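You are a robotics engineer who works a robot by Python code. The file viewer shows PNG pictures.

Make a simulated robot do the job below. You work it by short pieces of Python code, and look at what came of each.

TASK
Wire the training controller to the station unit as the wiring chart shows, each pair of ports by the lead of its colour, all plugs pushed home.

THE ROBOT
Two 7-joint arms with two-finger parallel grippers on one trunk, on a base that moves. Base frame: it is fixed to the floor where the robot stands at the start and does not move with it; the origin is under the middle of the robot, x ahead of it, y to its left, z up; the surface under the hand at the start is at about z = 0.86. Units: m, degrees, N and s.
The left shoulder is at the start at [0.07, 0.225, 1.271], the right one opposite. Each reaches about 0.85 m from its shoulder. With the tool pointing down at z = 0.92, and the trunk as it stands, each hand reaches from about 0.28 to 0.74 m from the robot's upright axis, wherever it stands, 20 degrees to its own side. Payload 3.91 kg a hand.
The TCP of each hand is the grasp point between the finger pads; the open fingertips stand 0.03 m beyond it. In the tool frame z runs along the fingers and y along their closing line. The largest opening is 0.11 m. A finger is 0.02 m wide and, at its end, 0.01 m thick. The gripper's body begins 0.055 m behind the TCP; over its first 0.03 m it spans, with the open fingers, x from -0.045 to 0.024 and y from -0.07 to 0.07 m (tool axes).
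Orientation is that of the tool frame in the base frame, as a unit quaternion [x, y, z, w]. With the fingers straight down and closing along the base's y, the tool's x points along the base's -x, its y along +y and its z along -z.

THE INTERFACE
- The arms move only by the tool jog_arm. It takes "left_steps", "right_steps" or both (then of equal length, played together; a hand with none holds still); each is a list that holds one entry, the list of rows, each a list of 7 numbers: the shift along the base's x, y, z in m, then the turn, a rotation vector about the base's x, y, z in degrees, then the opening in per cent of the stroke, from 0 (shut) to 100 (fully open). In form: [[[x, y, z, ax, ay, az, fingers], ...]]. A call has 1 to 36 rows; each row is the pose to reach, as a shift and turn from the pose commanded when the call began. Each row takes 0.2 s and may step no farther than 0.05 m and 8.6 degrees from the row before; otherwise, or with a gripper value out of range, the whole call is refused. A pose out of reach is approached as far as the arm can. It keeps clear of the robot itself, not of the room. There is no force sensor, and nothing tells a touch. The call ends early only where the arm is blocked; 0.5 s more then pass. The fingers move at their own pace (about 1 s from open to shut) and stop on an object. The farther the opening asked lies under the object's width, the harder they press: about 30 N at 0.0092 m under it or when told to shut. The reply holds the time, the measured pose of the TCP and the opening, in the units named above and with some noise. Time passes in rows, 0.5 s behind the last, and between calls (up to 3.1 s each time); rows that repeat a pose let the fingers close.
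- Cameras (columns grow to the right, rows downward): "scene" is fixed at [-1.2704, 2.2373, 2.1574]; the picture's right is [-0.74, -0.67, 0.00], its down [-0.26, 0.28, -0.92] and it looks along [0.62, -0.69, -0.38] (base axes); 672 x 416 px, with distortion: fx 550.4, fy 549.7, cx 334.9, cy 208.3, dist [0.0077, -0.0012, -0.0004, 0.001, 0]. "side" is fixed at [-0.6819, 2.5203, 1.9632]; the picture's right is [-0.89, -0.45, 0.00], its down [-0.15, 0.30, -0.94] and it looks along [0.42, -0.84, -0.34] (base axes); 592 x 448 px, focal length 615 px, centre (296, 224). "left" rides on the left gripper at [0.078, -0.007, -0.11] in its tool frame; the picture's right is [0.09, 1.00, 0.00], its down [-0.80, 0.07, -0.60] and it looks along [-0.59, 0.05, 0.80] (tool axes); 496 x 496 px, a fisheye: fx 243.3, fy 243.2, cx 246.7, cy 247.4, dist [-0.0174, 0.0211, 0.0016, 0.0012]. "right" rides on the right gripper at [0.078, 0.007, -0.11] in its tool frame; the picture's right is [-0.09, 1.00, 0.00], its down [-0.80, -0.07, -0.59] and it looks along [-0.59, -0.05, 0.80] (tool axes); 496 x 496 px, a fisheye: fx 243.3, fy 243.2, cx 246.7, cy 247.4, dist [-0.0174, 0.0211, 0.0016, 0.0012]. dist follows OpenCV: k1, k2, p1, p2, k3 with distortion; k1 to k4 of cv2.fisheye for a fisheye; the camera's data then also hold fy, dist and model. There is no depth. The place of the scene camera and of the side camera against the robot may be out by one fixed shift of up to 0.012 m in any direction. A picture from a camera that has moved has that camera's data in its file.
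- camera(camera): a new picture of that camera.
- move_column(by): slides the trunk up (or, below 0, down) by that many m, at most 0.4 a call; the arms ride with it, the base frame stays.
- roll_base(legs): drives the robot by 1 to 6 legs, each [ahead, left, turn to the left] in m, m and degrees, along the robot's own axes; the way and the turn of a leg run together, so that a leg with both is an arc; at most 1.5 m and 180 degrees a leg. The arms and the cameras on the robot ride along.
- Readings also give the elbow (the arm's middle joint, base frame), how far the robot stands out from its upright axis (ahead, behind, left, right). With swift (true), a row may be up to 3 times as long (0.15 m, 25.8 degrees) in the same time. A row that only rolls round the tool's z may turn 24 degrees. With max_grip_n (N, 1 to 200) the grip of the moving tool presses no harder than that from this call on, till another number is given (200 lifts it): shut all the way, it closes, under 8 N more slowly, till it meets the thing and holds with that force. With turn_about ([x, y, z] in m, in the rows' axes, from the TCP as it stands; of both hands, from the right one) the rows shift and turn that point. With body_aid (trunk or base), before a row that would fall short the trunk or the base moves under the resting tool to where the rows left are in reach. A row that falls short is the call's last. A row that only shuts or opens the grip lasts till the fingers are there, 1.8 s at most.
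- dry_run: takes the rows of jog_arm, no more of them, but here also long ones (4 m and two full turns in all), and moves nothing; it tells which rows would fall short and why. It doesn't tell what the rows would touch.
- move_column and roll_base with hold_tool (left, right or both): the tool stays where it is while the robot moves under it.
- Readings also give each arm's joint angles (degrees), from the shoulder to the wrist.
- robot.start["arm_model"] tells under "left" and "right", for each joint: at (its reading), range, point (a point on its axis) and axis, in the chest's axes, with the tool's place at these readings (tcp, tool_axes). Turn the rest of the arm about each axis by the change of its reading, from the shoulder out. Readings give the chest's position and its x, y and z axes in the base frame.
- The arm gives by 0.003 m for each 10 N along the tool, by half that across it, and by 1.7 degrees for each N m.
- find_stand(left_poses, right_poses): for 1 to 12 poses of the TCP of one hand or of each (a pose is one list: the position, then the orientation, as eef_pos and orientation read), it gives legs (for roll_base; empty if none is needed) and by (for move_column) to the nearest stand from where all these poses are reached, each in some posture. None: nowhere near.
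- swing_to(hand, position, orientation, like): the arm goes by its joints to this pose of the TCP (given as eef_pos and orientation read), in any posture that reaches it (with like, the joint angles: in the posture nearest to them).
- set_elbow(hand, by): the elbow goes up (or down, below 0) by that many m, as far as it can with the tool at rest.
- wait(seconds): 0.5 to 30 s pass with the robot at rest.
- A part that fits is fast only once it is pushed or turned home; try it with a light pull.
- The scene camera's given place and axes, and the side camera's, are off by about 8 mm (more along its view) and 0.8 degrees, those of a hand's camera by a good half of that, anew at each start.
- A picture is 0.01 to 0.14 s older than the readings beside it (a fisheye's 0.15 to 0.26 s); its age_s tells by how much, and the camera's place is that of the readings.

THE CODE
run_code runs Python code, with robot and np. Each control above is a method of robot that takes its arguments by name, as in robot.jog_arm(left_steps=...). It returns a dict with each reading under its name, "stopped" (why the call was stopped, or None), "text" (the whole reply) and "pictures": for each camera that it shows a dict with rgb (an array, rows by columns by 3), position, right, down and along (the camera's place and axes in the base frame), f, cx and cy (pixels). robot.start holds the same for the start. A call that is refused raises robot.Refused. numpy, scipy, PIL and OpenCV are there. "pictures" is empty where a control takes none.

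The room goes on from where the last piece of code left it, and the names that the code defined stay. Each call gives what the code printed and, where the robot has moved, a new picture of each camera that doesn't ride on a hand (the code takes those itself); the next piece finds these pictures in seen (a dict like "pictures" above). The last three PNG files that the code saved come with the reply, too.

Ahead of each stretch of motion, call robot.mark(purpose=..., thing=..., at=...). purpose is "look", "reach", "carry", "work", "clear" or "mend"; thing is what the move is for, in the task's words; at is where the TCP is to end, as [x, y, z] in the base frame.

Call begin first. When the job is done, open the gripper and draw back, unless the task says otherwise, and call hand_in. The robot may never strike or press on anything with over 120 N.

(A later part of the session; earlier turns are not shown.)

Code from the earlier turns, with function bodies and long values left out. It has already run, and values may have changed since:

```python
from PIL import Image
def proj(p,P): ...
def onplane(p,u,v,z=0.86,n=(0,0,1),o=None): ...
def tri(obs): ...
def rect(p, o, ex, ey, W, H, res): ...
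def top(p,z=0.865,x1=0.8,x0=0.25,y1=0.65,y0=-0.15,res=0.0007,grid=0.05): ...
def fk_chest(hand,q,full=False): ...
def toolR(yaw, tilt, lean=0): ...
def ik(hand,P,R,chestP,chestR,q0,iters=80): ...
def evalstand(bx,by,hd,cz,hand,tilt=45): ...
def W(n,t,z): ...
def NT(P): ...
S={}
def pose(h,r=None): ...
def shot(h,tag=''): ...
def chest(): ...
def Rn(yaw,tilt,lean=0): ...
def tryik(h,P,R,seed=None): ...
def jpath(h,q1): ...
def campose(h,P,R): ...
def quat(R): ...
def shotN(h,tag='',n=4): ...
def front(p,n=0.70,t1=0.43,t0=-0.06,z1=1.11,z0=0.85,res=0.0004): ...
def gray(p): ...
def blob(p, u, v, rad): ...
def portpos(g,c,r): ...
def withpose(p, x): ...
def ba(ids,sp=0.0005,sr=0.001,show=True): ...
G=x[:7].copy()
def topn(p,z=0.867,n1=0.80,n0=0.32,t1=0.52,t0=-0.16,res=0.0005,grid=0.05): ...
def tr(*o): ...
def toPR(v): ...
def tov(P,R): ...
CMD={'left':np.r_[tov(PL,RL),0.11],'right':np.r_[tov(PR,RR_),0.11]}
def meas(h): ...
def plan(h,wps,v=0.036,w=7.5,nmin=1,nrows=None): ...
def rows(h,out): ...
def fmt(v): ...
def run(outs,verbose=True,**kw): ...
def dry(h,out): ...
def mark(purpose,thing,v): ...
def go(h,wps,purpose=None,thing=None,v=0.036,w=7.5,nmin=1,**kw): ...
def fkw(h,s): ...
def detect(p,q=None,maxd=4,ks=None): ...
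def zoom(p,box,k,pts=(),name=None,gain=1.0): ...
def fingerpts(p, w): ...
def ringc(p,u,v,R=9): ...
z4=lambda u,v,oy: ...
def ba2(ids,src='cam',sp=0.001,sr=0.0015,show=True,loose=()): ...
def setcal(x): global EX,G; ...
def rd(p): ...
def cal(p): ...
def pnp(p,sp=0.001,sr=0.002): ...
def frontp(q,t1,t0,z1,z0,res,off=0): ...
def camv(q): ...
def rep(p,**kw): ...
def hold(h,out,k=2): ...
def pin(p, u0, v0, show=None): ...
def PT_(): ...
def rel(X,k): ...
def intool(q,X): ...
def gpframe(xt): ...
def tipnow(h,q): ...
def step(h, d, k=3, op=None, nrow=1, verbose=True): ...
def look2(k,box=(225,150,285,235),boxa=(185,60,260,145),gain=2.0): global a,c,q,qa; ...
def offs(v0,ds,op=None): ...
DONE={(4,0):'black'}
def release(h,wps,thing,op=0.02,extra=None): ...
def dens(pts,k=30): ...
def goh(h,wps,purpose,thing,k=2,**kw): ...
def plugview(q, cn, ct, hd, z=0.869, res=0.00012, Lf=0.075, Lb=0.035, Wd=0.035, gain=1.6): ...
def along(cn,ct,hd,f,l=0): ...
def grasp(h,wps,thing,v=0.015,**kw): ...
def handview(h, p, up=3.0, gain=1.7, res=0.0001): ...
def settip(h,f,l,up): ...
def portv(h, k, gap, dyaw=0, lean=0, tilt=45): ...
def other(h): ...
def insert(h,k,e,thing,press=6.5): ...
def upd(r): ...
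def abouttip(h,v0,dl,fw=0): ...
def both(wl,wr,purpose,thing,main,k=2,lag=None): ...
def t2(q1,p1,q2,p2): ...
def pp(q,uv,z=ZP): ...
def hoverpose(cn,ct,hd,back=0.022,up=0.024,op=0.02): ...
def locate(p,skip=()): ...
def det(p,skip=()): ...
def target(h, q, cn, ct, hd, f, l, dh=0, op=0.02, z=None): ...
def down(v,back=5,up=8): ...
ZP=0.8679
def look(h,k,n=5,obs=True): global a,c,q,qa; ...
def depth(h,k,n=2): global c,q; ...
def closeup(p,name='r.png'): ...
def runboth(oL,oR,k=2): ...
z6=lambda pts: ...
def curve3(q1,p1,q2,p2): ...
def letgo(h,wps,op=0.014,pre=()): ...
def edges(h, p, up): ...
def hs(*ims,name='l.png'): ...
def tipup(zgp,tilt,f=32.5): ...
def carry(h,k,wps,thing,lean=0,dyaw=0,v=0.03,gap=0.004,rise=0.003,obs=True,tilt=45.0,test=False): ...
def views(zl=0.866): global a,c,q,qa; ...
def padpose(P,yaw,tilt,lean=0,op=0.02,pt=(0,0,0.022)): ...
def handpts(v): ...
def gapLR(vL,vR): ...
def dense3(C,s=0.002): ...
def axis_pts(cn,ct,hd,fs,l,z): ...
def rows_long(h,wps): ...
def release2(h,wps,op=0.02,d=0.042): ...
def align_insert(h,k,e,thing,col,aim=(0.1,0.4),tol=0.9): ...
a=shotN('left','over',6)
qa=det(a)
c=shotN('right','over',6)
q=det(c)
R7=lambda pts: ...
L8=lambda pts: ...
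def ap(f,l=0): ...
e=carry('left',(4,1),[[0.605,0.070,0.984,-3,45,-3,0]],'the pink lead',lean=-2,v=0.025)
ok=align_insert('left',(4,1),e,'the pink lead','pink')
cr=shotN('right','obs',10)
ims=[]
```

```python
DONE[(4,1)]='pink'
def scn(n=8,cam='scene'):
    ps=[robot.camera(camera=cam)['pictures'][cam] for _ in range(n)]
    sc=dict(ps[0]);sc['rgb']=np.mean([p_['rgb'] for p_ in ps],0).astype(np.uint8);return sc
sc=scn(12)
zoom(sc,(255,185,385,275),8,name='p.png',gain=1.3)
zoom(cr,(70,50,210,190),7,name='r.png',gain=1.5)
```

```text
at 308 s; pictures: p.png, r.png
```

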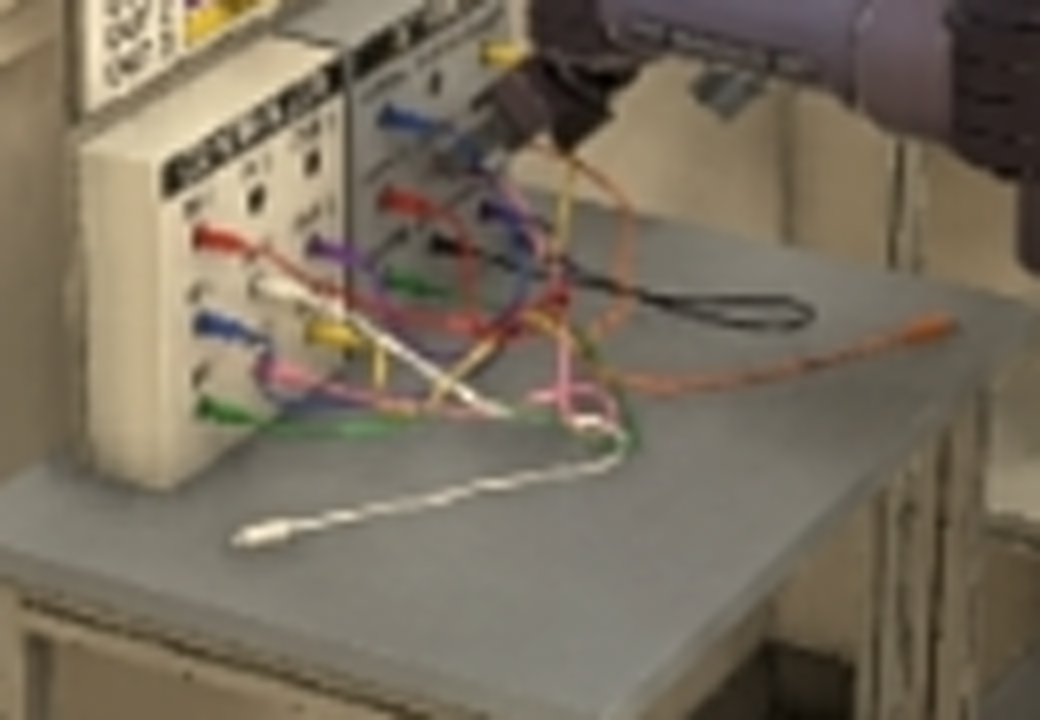

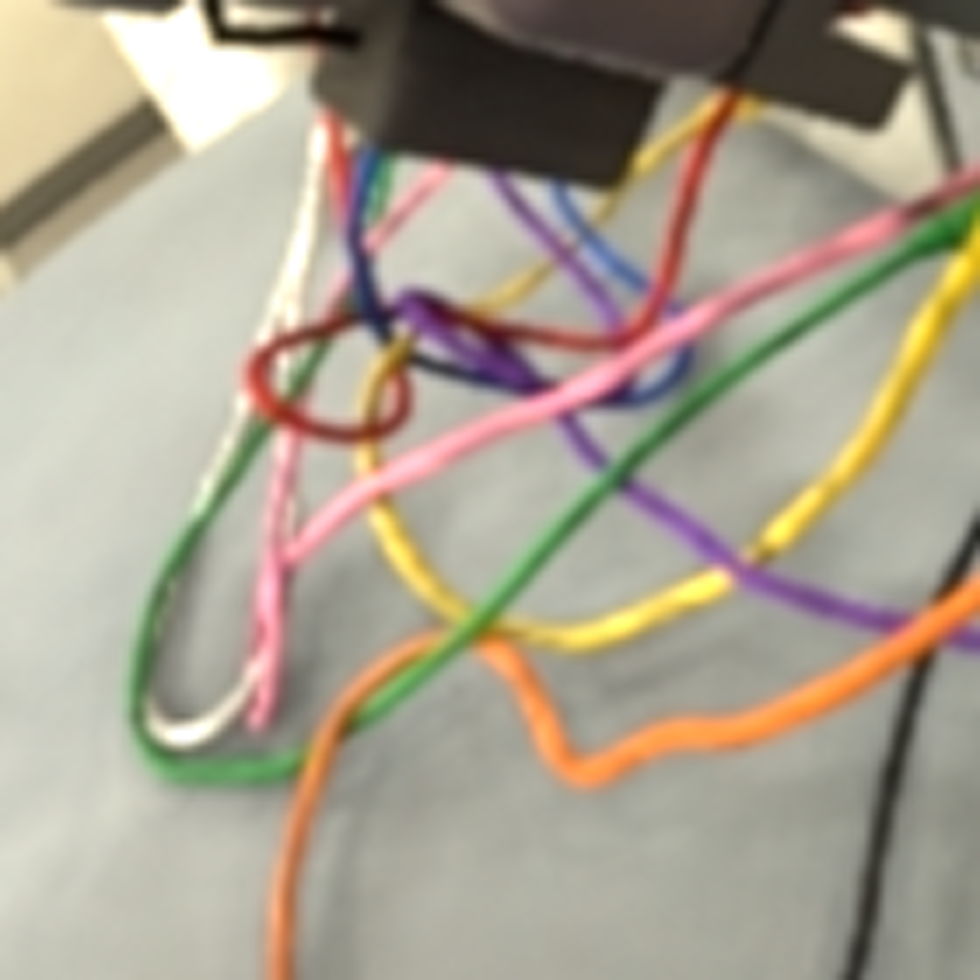

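```python
def scp(uv,z=ZP,box=(255,185),k=8): return NT(onplane(sc,box[0]+(uv[0]+.5)/k-.5,box[1]+(uv[1]+.5)/k-.5,z))
for nm,uv in dict(old_tip=(156,550),old_rear=(232,543),tip=(230,542),rear=(305,526),mid=(450,495),bend=(610,462),orange_rear=(895,333),orange_tip=(958,323)).items(): print(nm,np.round(scp(uv),4))
for k,uv in {(0,2):(197,237),(1,2):(257,198),(2,2):(312,161),(0,0):(203,408)}.items():
    u=proj(sc,portpos(G,*k)); print(k,(u+.5-[255,185])*8-.5,uv)
```

```text
old_tip [0.7551 0.4072 0.8679]
old_rear [0.7178 0.3758 0.8679]
tip [0.7197 0.3753 0.8679]
rear [0.6895 0.3332 0.8679]
mid [0.6299 0.2499 0.8679]
bend [0.5613 0.1568 0.8679]
orange_rear [ 0.4835 -0.1224  0.8679]
orange_tip [ 0.4514 -0.1595  0.8679]
(0, 2) [243.98435673 312.06859621] (197, 237)
(1, 2) [301.16632362 273.70525377] (257, 198)
(2, 2) [356.13366913 236.82773732] (312, 161)
(0, 0) [250.49649049 483.27086903] (203, 408)
at 308 s; pictures: none, as the robot has not moved
```

```python
for nm,uv in dict(old_tip=(156,550),old_rear=(232,543),tip=(230,542),rear=(305,526),mid=(450,495),bend=(610,462),orange_rear=(895,333),orange_tip=(958,323)).items(): print(nm,np.round(scp(np.array(uv)+[45,75]),4))
```

```text
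old_tip [0.6734 0.4783 0.8679]
old_rear [0.637  0.4482 0.8679]
tip [0.6388 0.4477 0.8679]
rear [0.609  0.4075 0.8679]
mid [0.5504 0.3282 0.8679]
bend [0.4829 0.2395 0.8679]
orange_rear [ 0.403  -0.0242  0.8679]
orange_tip [ 0.3717 -0.0594  0.8679]
at 308 s; pictures: none, as the robot has not moved
```

```python
WC=(0.612,0.417,50)
hv=hoverpose(*WC,back=0.035,up=0.04)
for hd in (45,52,58):
    hv[3]=hd
    o=release2('left',[[0.60,0.085,1.035,3,45,0,0.02],[0.555,0.22,1.035,22,45,0,0.02],[0.565,0.35,0.975,42,45,0,0.02],hv],op=0.019)
    print(hd,len(o),dry('left',np.vstack([o,[0.612,0.417,0.8655,hd,45,0,0.02]]))[:400])
    qq=tryik('left',*toPR([0.612,0.417,0.8655,hd,45,0,0.02]),seed=S['left_joint angles'])
```

```text
45 19 every row is in reach
left [  85   24 -119   89  -80  -45   30] err 0.0000 margin 4 elbow [0.41 0.51 1.24]
52 19 every row is in reach
left [  89   17 -125   85  -81  -36   40] err 0.0000 margin 3 elbow [0.42 0.48 1.25]
58 19 every row is in reach
left [  90   12 -128   81  -83  -29   45] err 0.0000 margin 1 elbow [0.43 0.45 1.26]
at 308 s; pictures: scene, side
```

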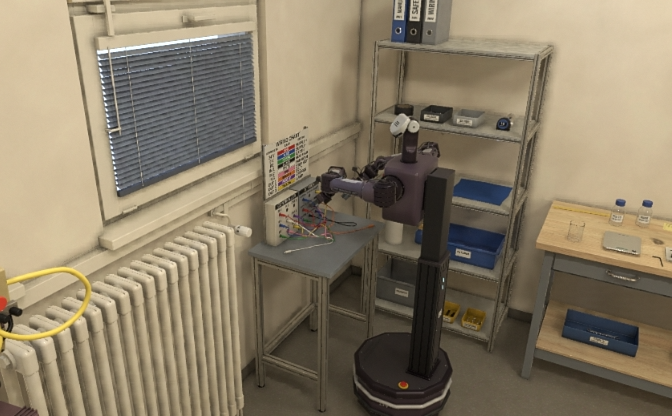

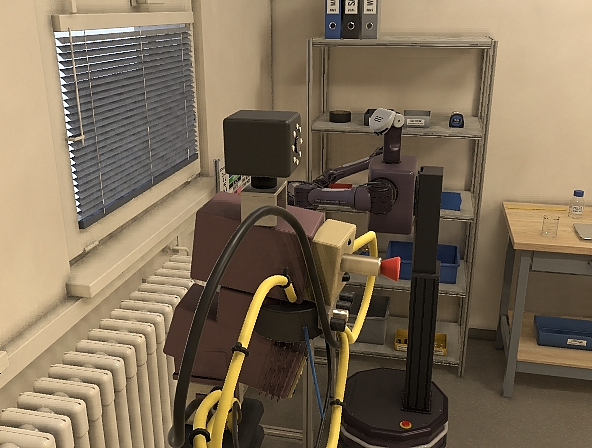

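```python
hv[3]=50
o=release2('left',[[0.60,0.085,1.035,3,45,0,0.02],[0.555,0.22,1.035,22,45,0,0.02],[0.565,0.35,0.975,42,45,0,0.02],hv],op=0.019)
k0=8
mark('clear','the pink lead',o[k0]); 
print([fmt(x) for x in o[:10]])
```

```text
['[0.6943 0.0650 0.9655 | 0.7 45.0 -2.0 | 0.0190]', '[0.6943 0.0650 0.9655 | 0.7 45.0 -2.0 | 0.0190]', '[0.6943 0.0650 0.9655 | 0.7 45.0 -2.0 | 0.0190]', '[0.6827 0.0651 0.9804 | 0.7 45.0 -2.0 | 0.0190]', '[0.6603 0.0659 1.0016 | 0.7 45.0 -2.0 | 0.0190]', '[0.6323 0.0712 1.0208 | 1.3 45.0 -1.1 | 0.0194]', '[0.6033 0.0827 1.0346 | 2.7 45.0 -0.0 | 0.0200]', '[0.5823 0.1094 1.0350 | 6.2 45.0 0.0 | 0.0200]', '[0.5694 0.1413 1.0350 | 10.7 45.0 0.0 | 0.0200]', '[0.5605 0.1744 1.0350 | 15.4 45.0 0.0 | 0.0200]']
at 308 s; pictures: none, as the robot has not moved
```

```python
o1=release2('left',[],op=0.019)
mark('clear','the pink lead',o1[-1]); run({'left':o1})
o=plan('left',[[0.60,0.085,1.035,3,45,0,0.02],[0.555,0.22,1.035,22,45,0,0.02],[0.565,0.35,0.975,42,45,0,0.02],hv])
mark('reach','the white lead',o[-1]); run({'left':hold('left',o,2)}); views()
Image.fromarray(plugview(qa,*WC,z=ZP,Lf=0.05)).save('p.png')
```

```text
left 5 rows cmd [0.6646 0.0656 0.9982 | 0.7 45.0 -2.0 | 0.0190] meas [0.6640 0.0627 0.9986 | 0.5 44.7 -1.9 | 0.0193] q [88, -6, -96, 71, -71, -43, -17]
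left 17 rows cmd [0.5895 0.3902 0.9060 | 50.0 45.0 0.0 | 0.0200] meas [0.5902 0.3895 0.9062 | 49.8 44.9 0.2 | 0.0193] q [108, 0, -144, 98, -71, -15, 55]
left 0 ports rms 0.00 pnp [0.5901 0.3896 0.9062 | 49.8 44.9 0.2 | 0.0000]
right 0 ports rms 0.00 pnp [0.5848 -0.1046 0.9747 | 54.7 52.1 0.2 | 0.0000]
at 314 s; pictures: scene, side, l.png, r.png, p.png
```

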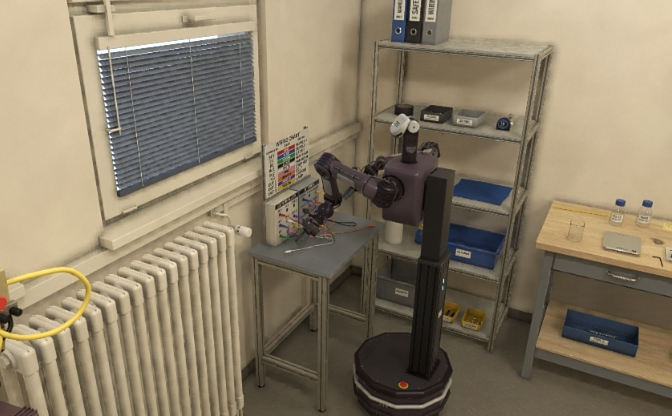

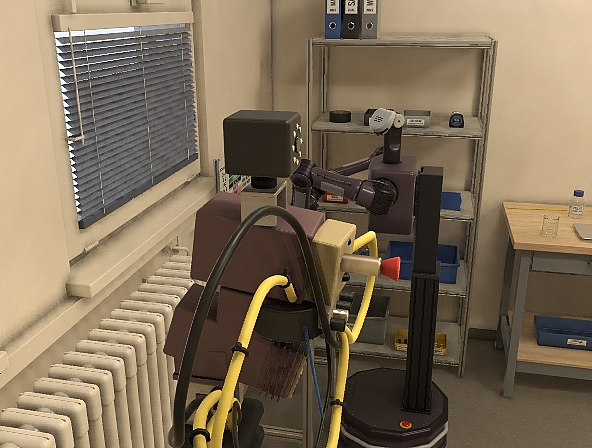

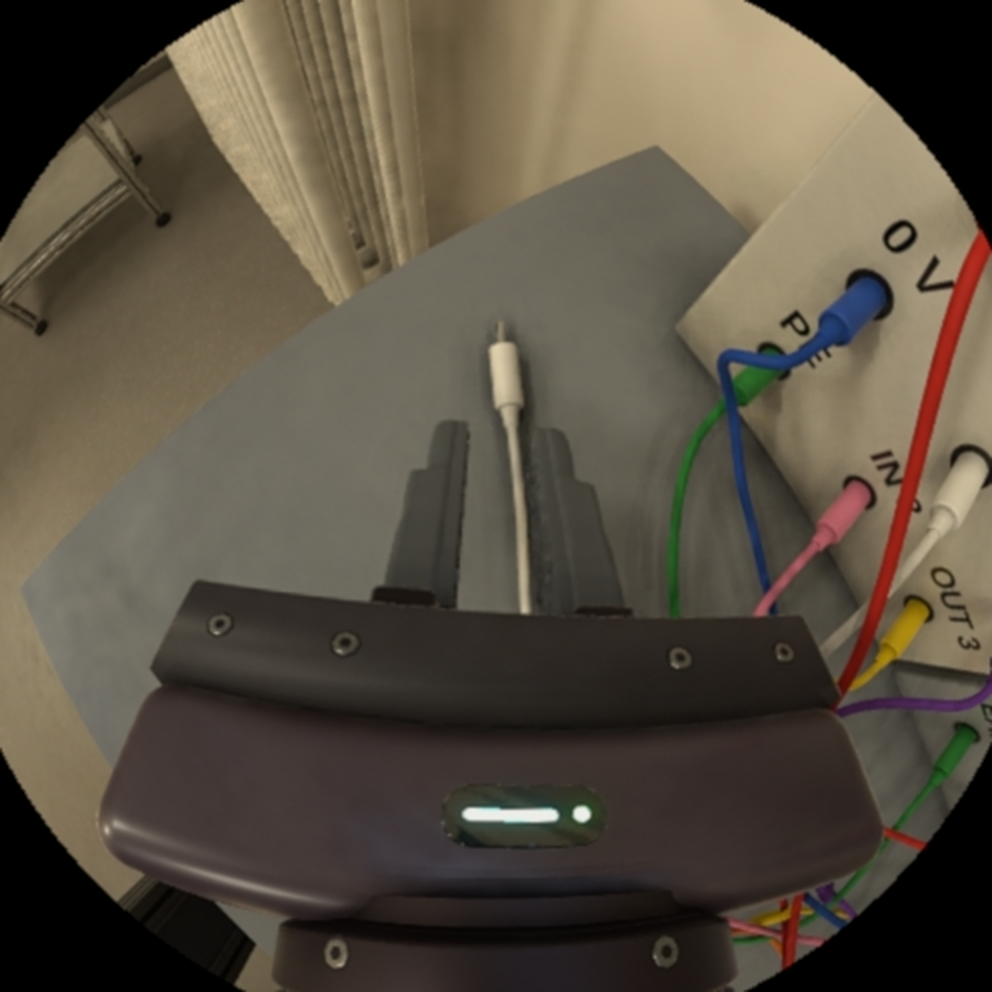

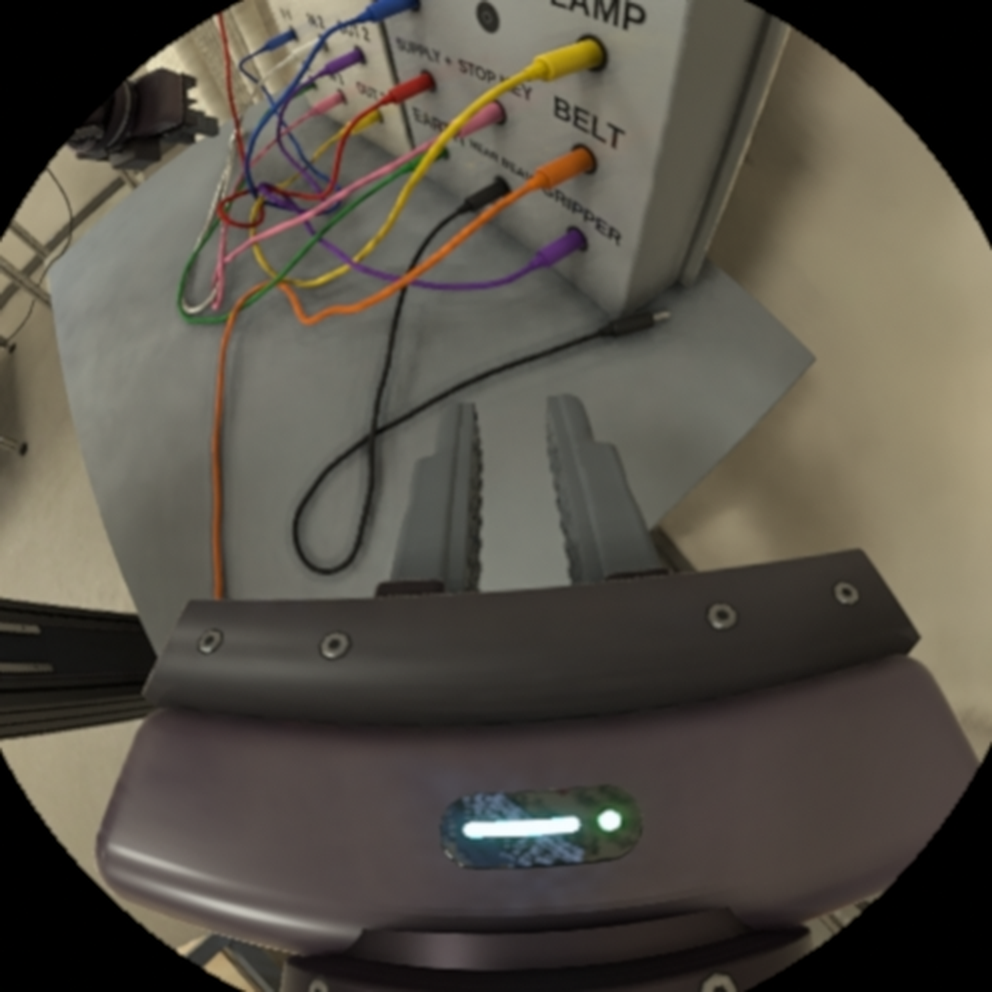

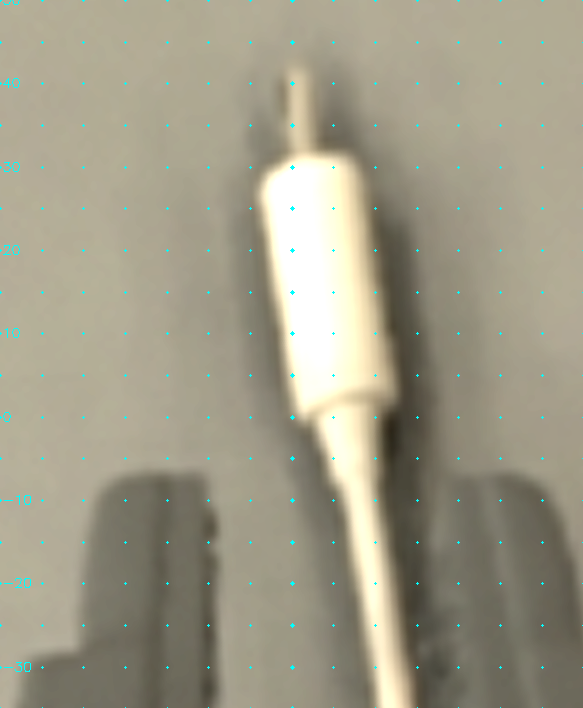

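```python
v=target('left',qa,*WC,43.0,-5.4,8.5,op=0.02,z=0.8655);print(fmt(v))
wps=down(v,back=6,up=10)
t_=dry('left',plan('left',wps,v=0.015,nmin=4));print(t_)
if 'every row' in t_:
    p,q_=grasp('left',wps,'the white lead',v=0.015)
    Image.fromarray(handview('left',p,1.8)).save('p.png'); views()
```

```text
[0.6221 0.4216 0.8655 | 58.5 45.0 0.0 | 0.0200]
every row is in reach
left 8 rows cmd [0.6221 0.4216 0.8655 | 58.5 45.0 0.0 | 0.0000] meas [0.6220 0.4195 0.8669 | 58.4 44.7 0.4 | 0.0106] q [97, 4, -141, 80, -74, -16, 49]
left 0 ports rms 0.00 pnp [0.6219 0.4195 0.8669 | 58.3 44.7 0.4 | 0.0000]
left 0 ports rms 0.00 pnp [0.6219 0.4195 0.8669 | 58.3 44.7 0.4 | 0.0000]
right 0 ports rms 0.00 pnp [0.5849 -0.1046 0.9748 | 54.7 52.1 0.2 | 0.0000]
at 316 s; pictures: scene, side, p.png, l.png, r.png
```

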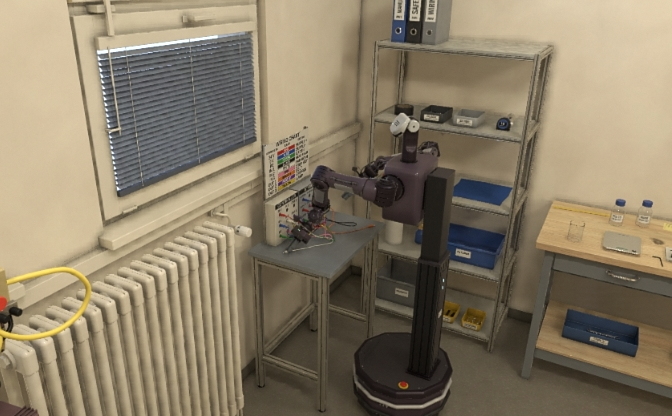

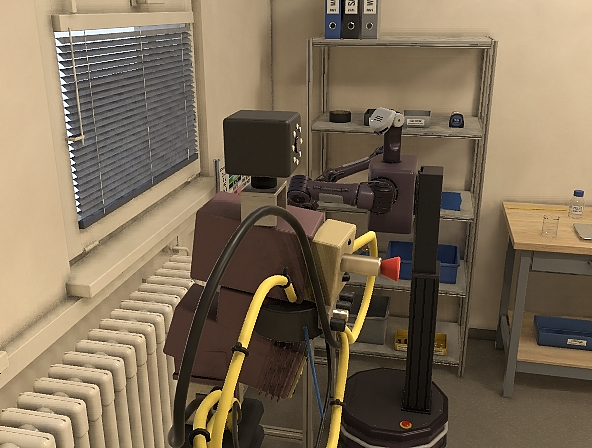

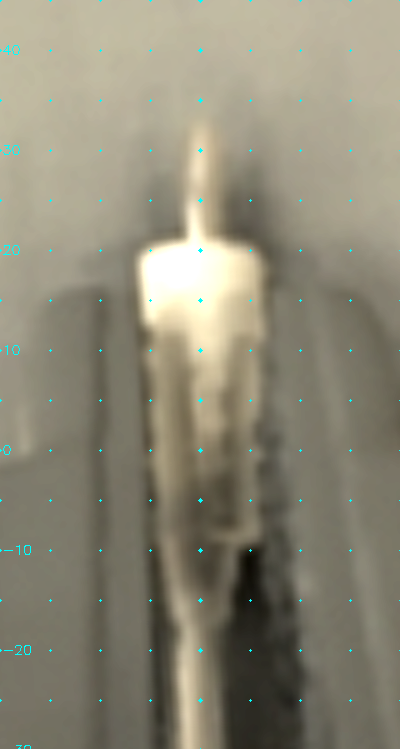

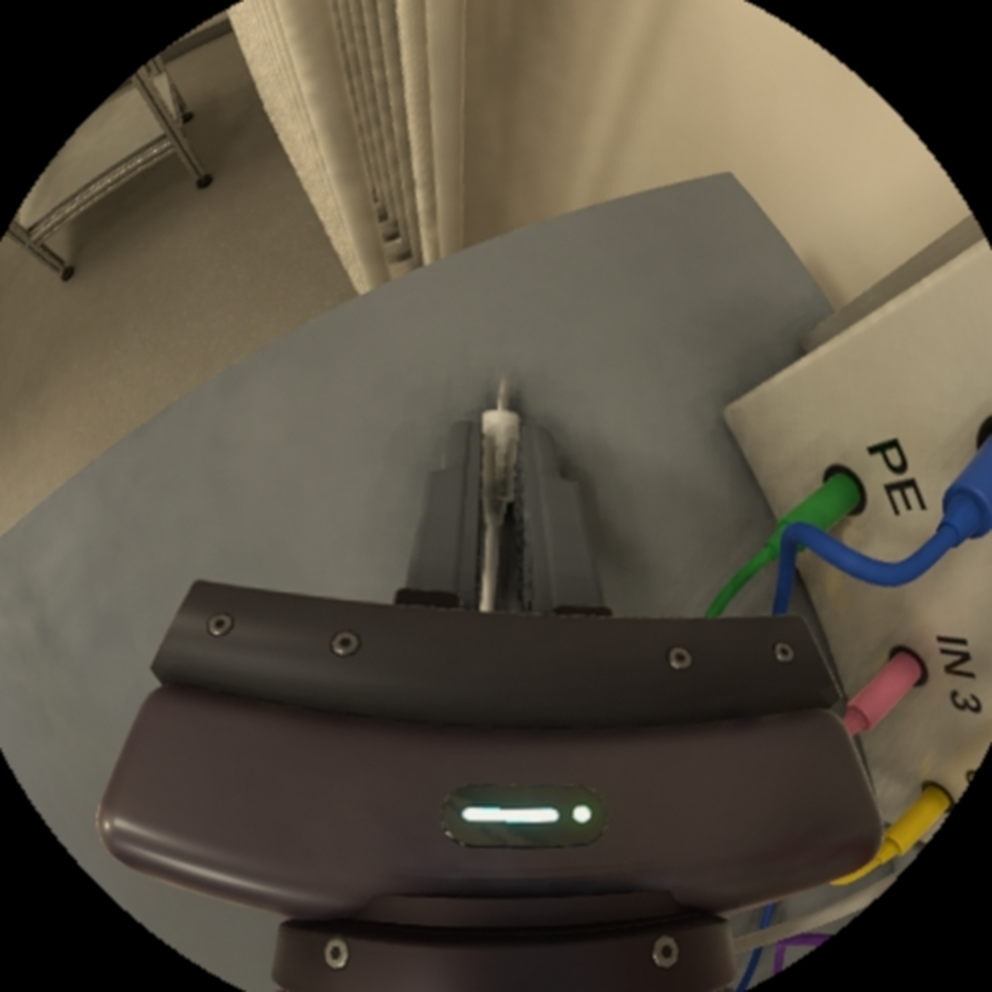

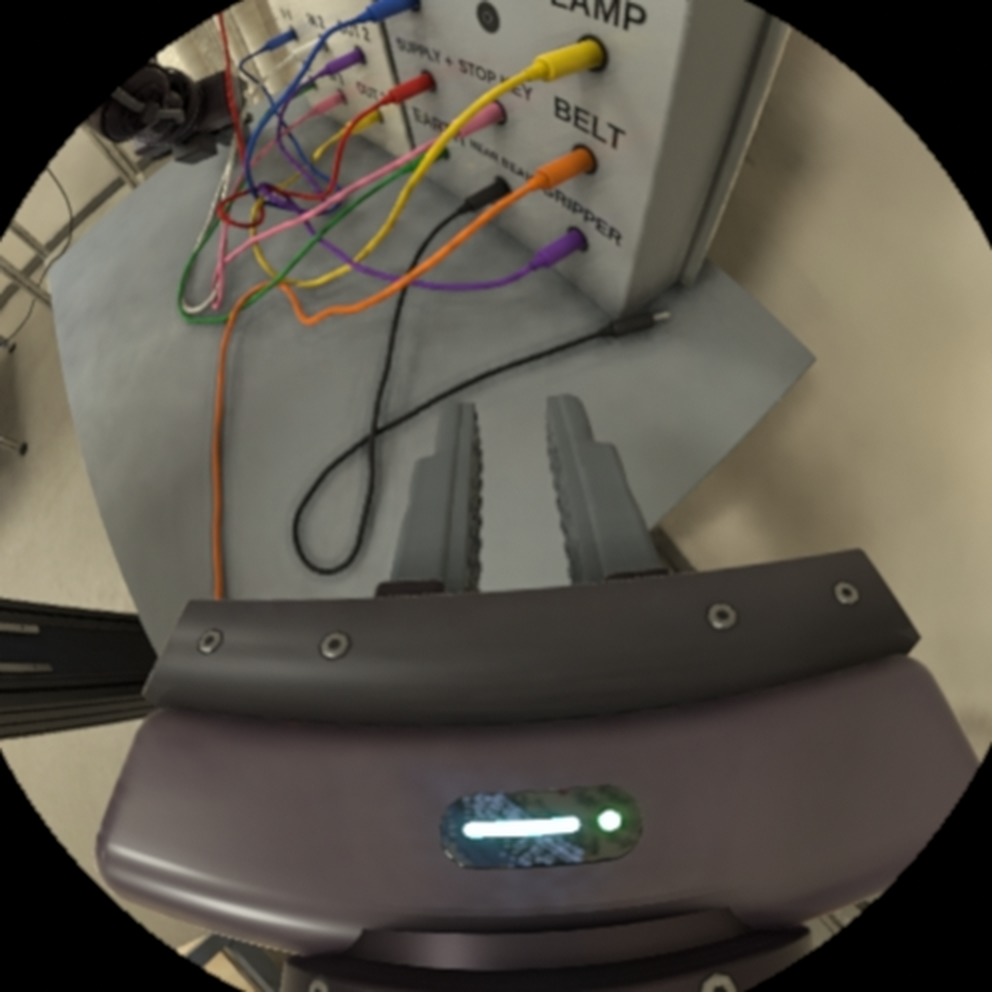

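```python
settip('left',33.4,-0.2,1.0)
wl=[[0.606,0.402,0.895,54,45,0,0],[0.560,0.335,0.965,37,45,0,0],[0.530,0.225,1.020,16,45,0,0],[0.565,0.105,1.040,3,45,-2,0]]
oL=plan('left',wl,v=0.03)
pv=portv('left',(4,2),0.004,lean=-2)
t_=dry('left',np.vstack([oL,pv,offs(pv,[(15,0,0),(34,0,0)])]));print(len(oL),t_,fmt(pv),gapLR(pv,CMD['right']))
if 'every row' in t_:
    mark('carry','the white lead',oL[-1]); run({'left':hold('left',oL,2)}); views()
    sc=scn(8);zoom(sc,(255,175,385,275),8,name='p.png',gain=1.3)
```

```text
16 every row is in reach [0.6768 0.0635 1.0257 | 0.7 45.0 -2.0 | 0.0000] 0.1087587542457482
left 18 rows cmd [0.5650 0.1050 1.0400 | 3.0 45.0 -2.0 | 0.0000] meas [0.5650 0.1028 1.0418 | 2.8 44.8 -1.6 | 0.0106] q [125, -13, -119, 102, -66, -15, 28]
left 3 ports rms 0.02 pnp [0.5648 0.1036 1.0425 | 2.8 44.8 -1.6 | 0.0000]
right 0 ports rms 0.00 pnp [0.5847 -0.1044 0.9748 | 54.7 52.1 0.2 | 0.0000]
at 320 s; pictures: scene, side, l.png, r.png, p.png
```

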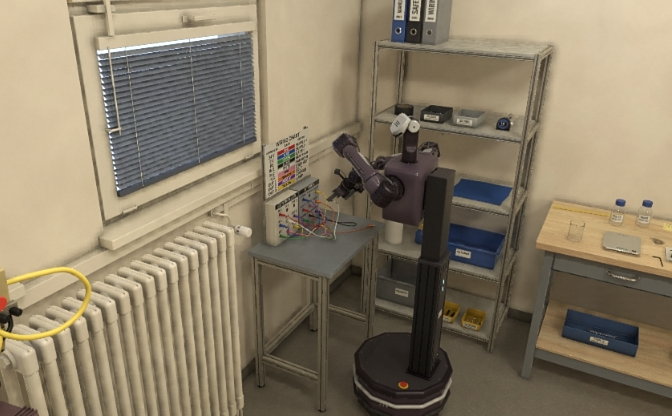

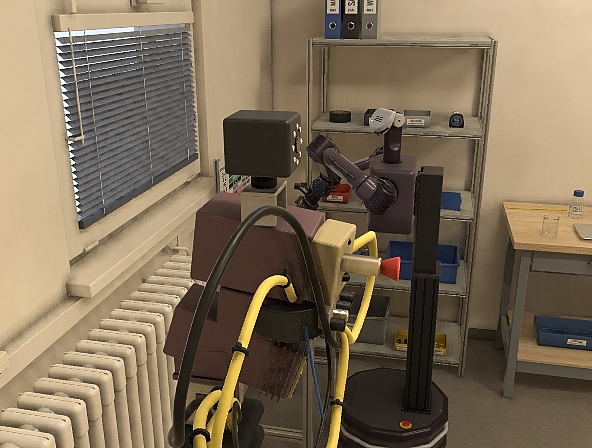

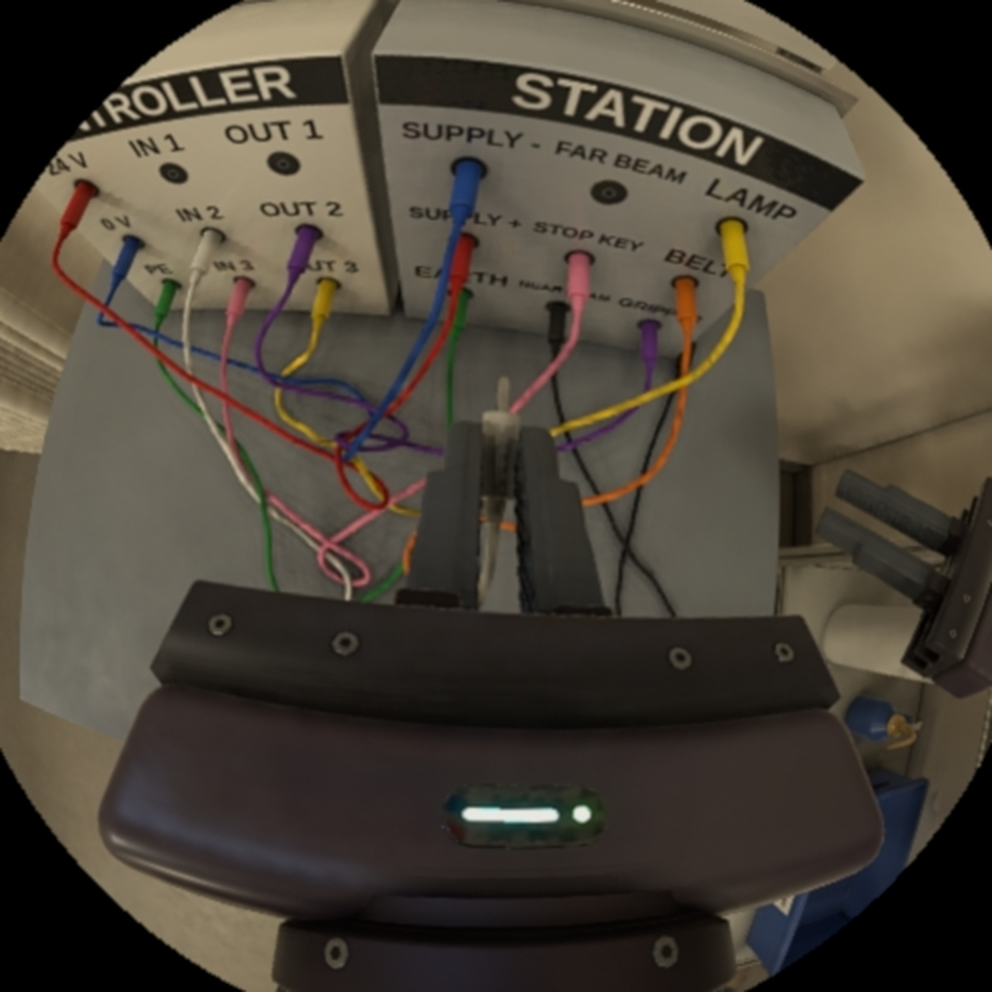

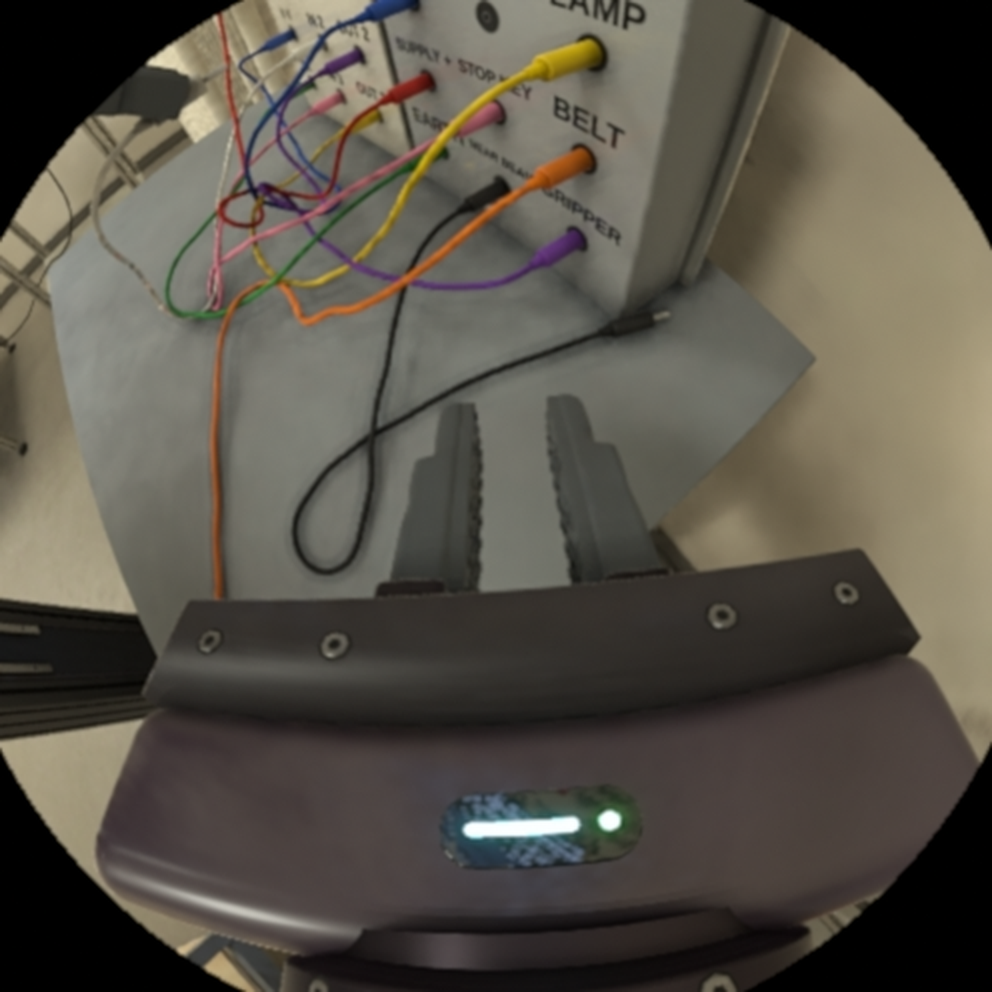

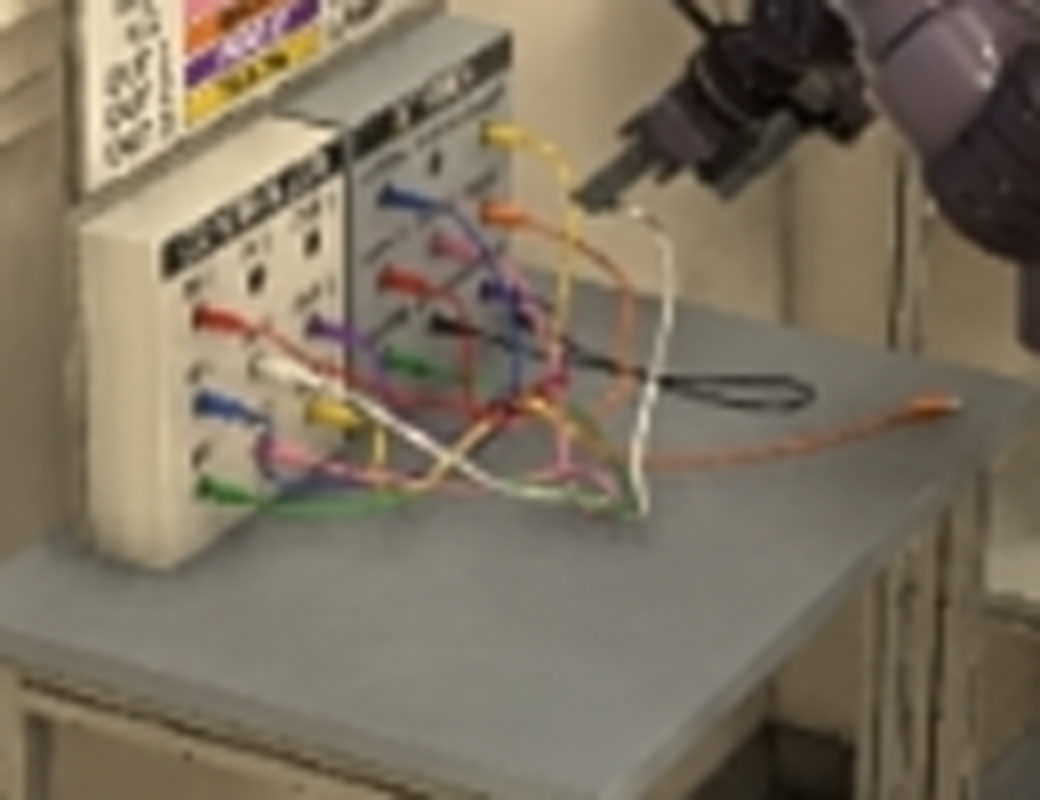

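```python
Image.fromarray(handview('left',a,1.0)).save('p.png')
e=carry('left',(4,2),[[0.62,0.074,1.035,1,45,-2,0]],'the white lead',lean=-2,v=0.022)
```

```text
8 every row is in reach
left 10 rows cmd [0.6768 0.0635 1.0257 | 0.7 45.0 -2.0 | 0.0000] meas [0.6769 0.0611 1.0272 | 0.8 44.7 -1.7 | 0.0106] q [108, -14, -117, 72, -62, -19, -1]
tip [-4.78 -1.48  1.62] [0.6760 0.0619 1.0275 | 0.8 44.7 -1.7 | 0.0000] 1 ports rms 0.00
obs box 199 0 0 ports rms 0.00 1 mm up = px [-0.9 -8.9]
at 324 s; pictures: scene, side, p.png, r.png, l.png
```

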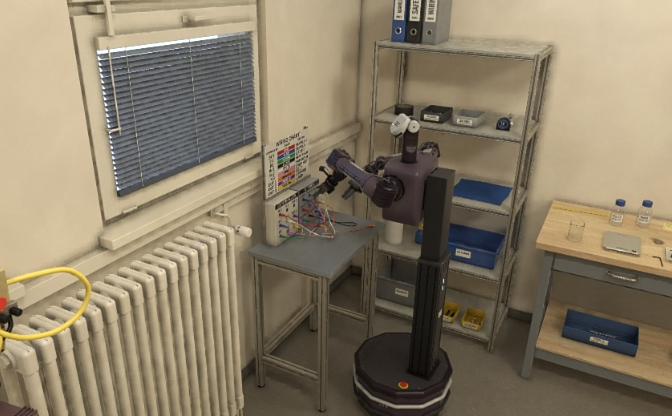

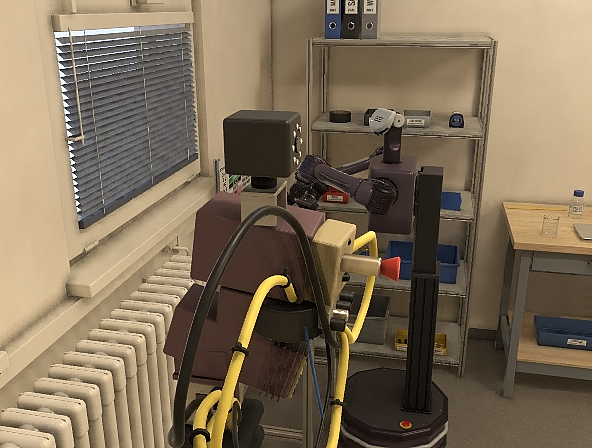

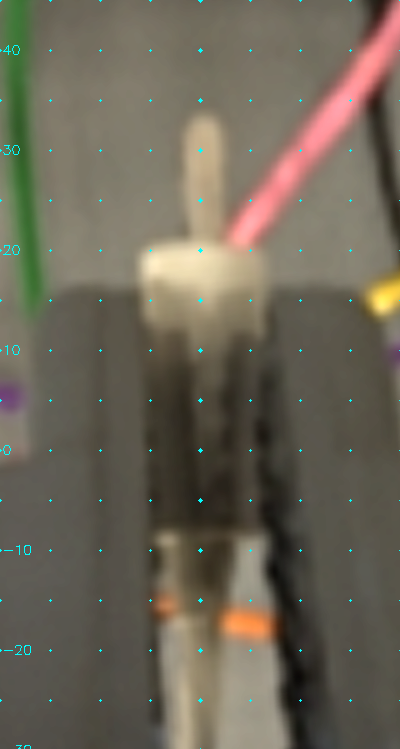

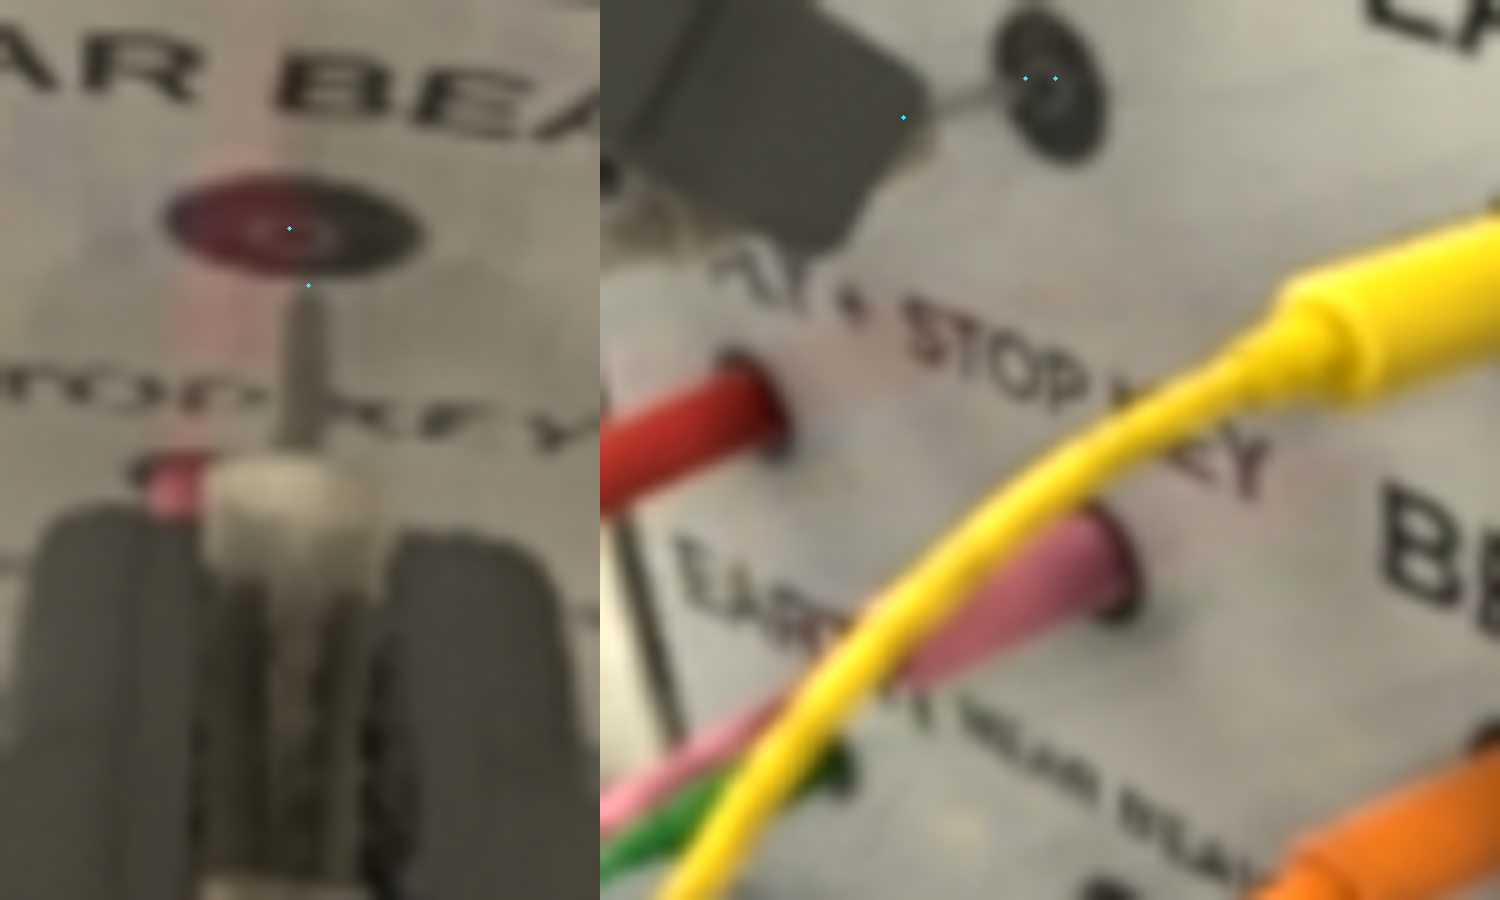

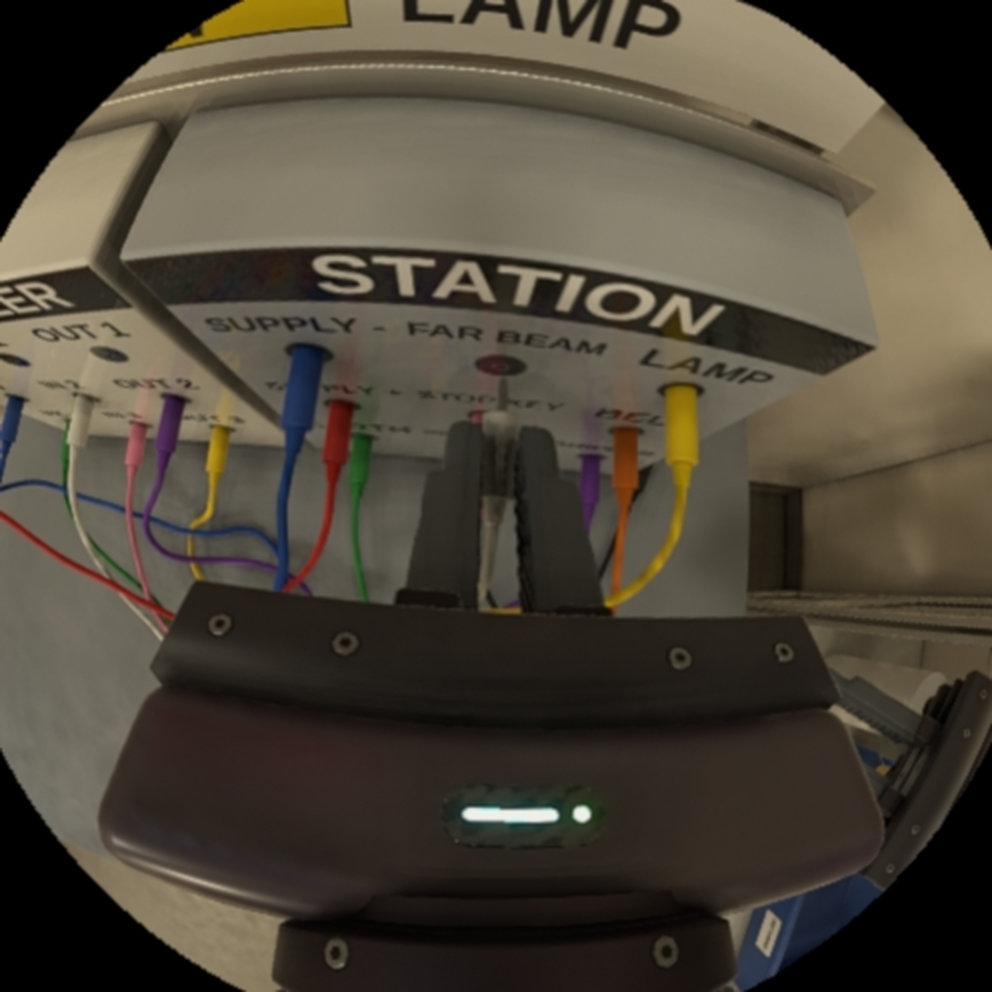

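```python
def seated(q,ks,name='p.png',gain=2.0):
    ims=[]
    for k in ks:
        pn=NT(portpos(G,*k)); ims.append(plugview(q,pn[0],pn[1],np.degrees(G[6]),z=pn[2],res=0.00008,Lf=0.008,Lb=0.05,Wd=0.015,gain=gain))
    hs(*ims,name=name)
ok=align_insert('left',(4,2),e,'the white lead','white');print(ok); seated(q,[(3,2),(4,2),(5,2)],gain=1.7); views()
```

```text
left 3 rows cmd [0.6792 0.0651 1.0245 | 0.7 45.0 -2.0 | 0.0000] meas [0.6784 0.0638 1.0249 | 0.8 44.7 -1.7 | 0.0106] q [108, -14, -117, 72, -62, -19, -1]
tip [-2.17  0.47 -0.86] [0.6786 0.0639 1.0250 | 0.8 44.7 -1.7 | 0.0000] 1 ports rms 0.00
OFF
False
left 1 ports rms 0.00 pnp [0.6786 0.0640 1.0251 | 0.8 44.7 -1.7 | 0.0000]
right 0 ports rms 0.00 pnp [0.5849 -0.1045 0.9748 | 54.7 52.1 0.2 | 0.0000]
at 328 s; pictures: scene, side, p.png, l.png, r.png
```

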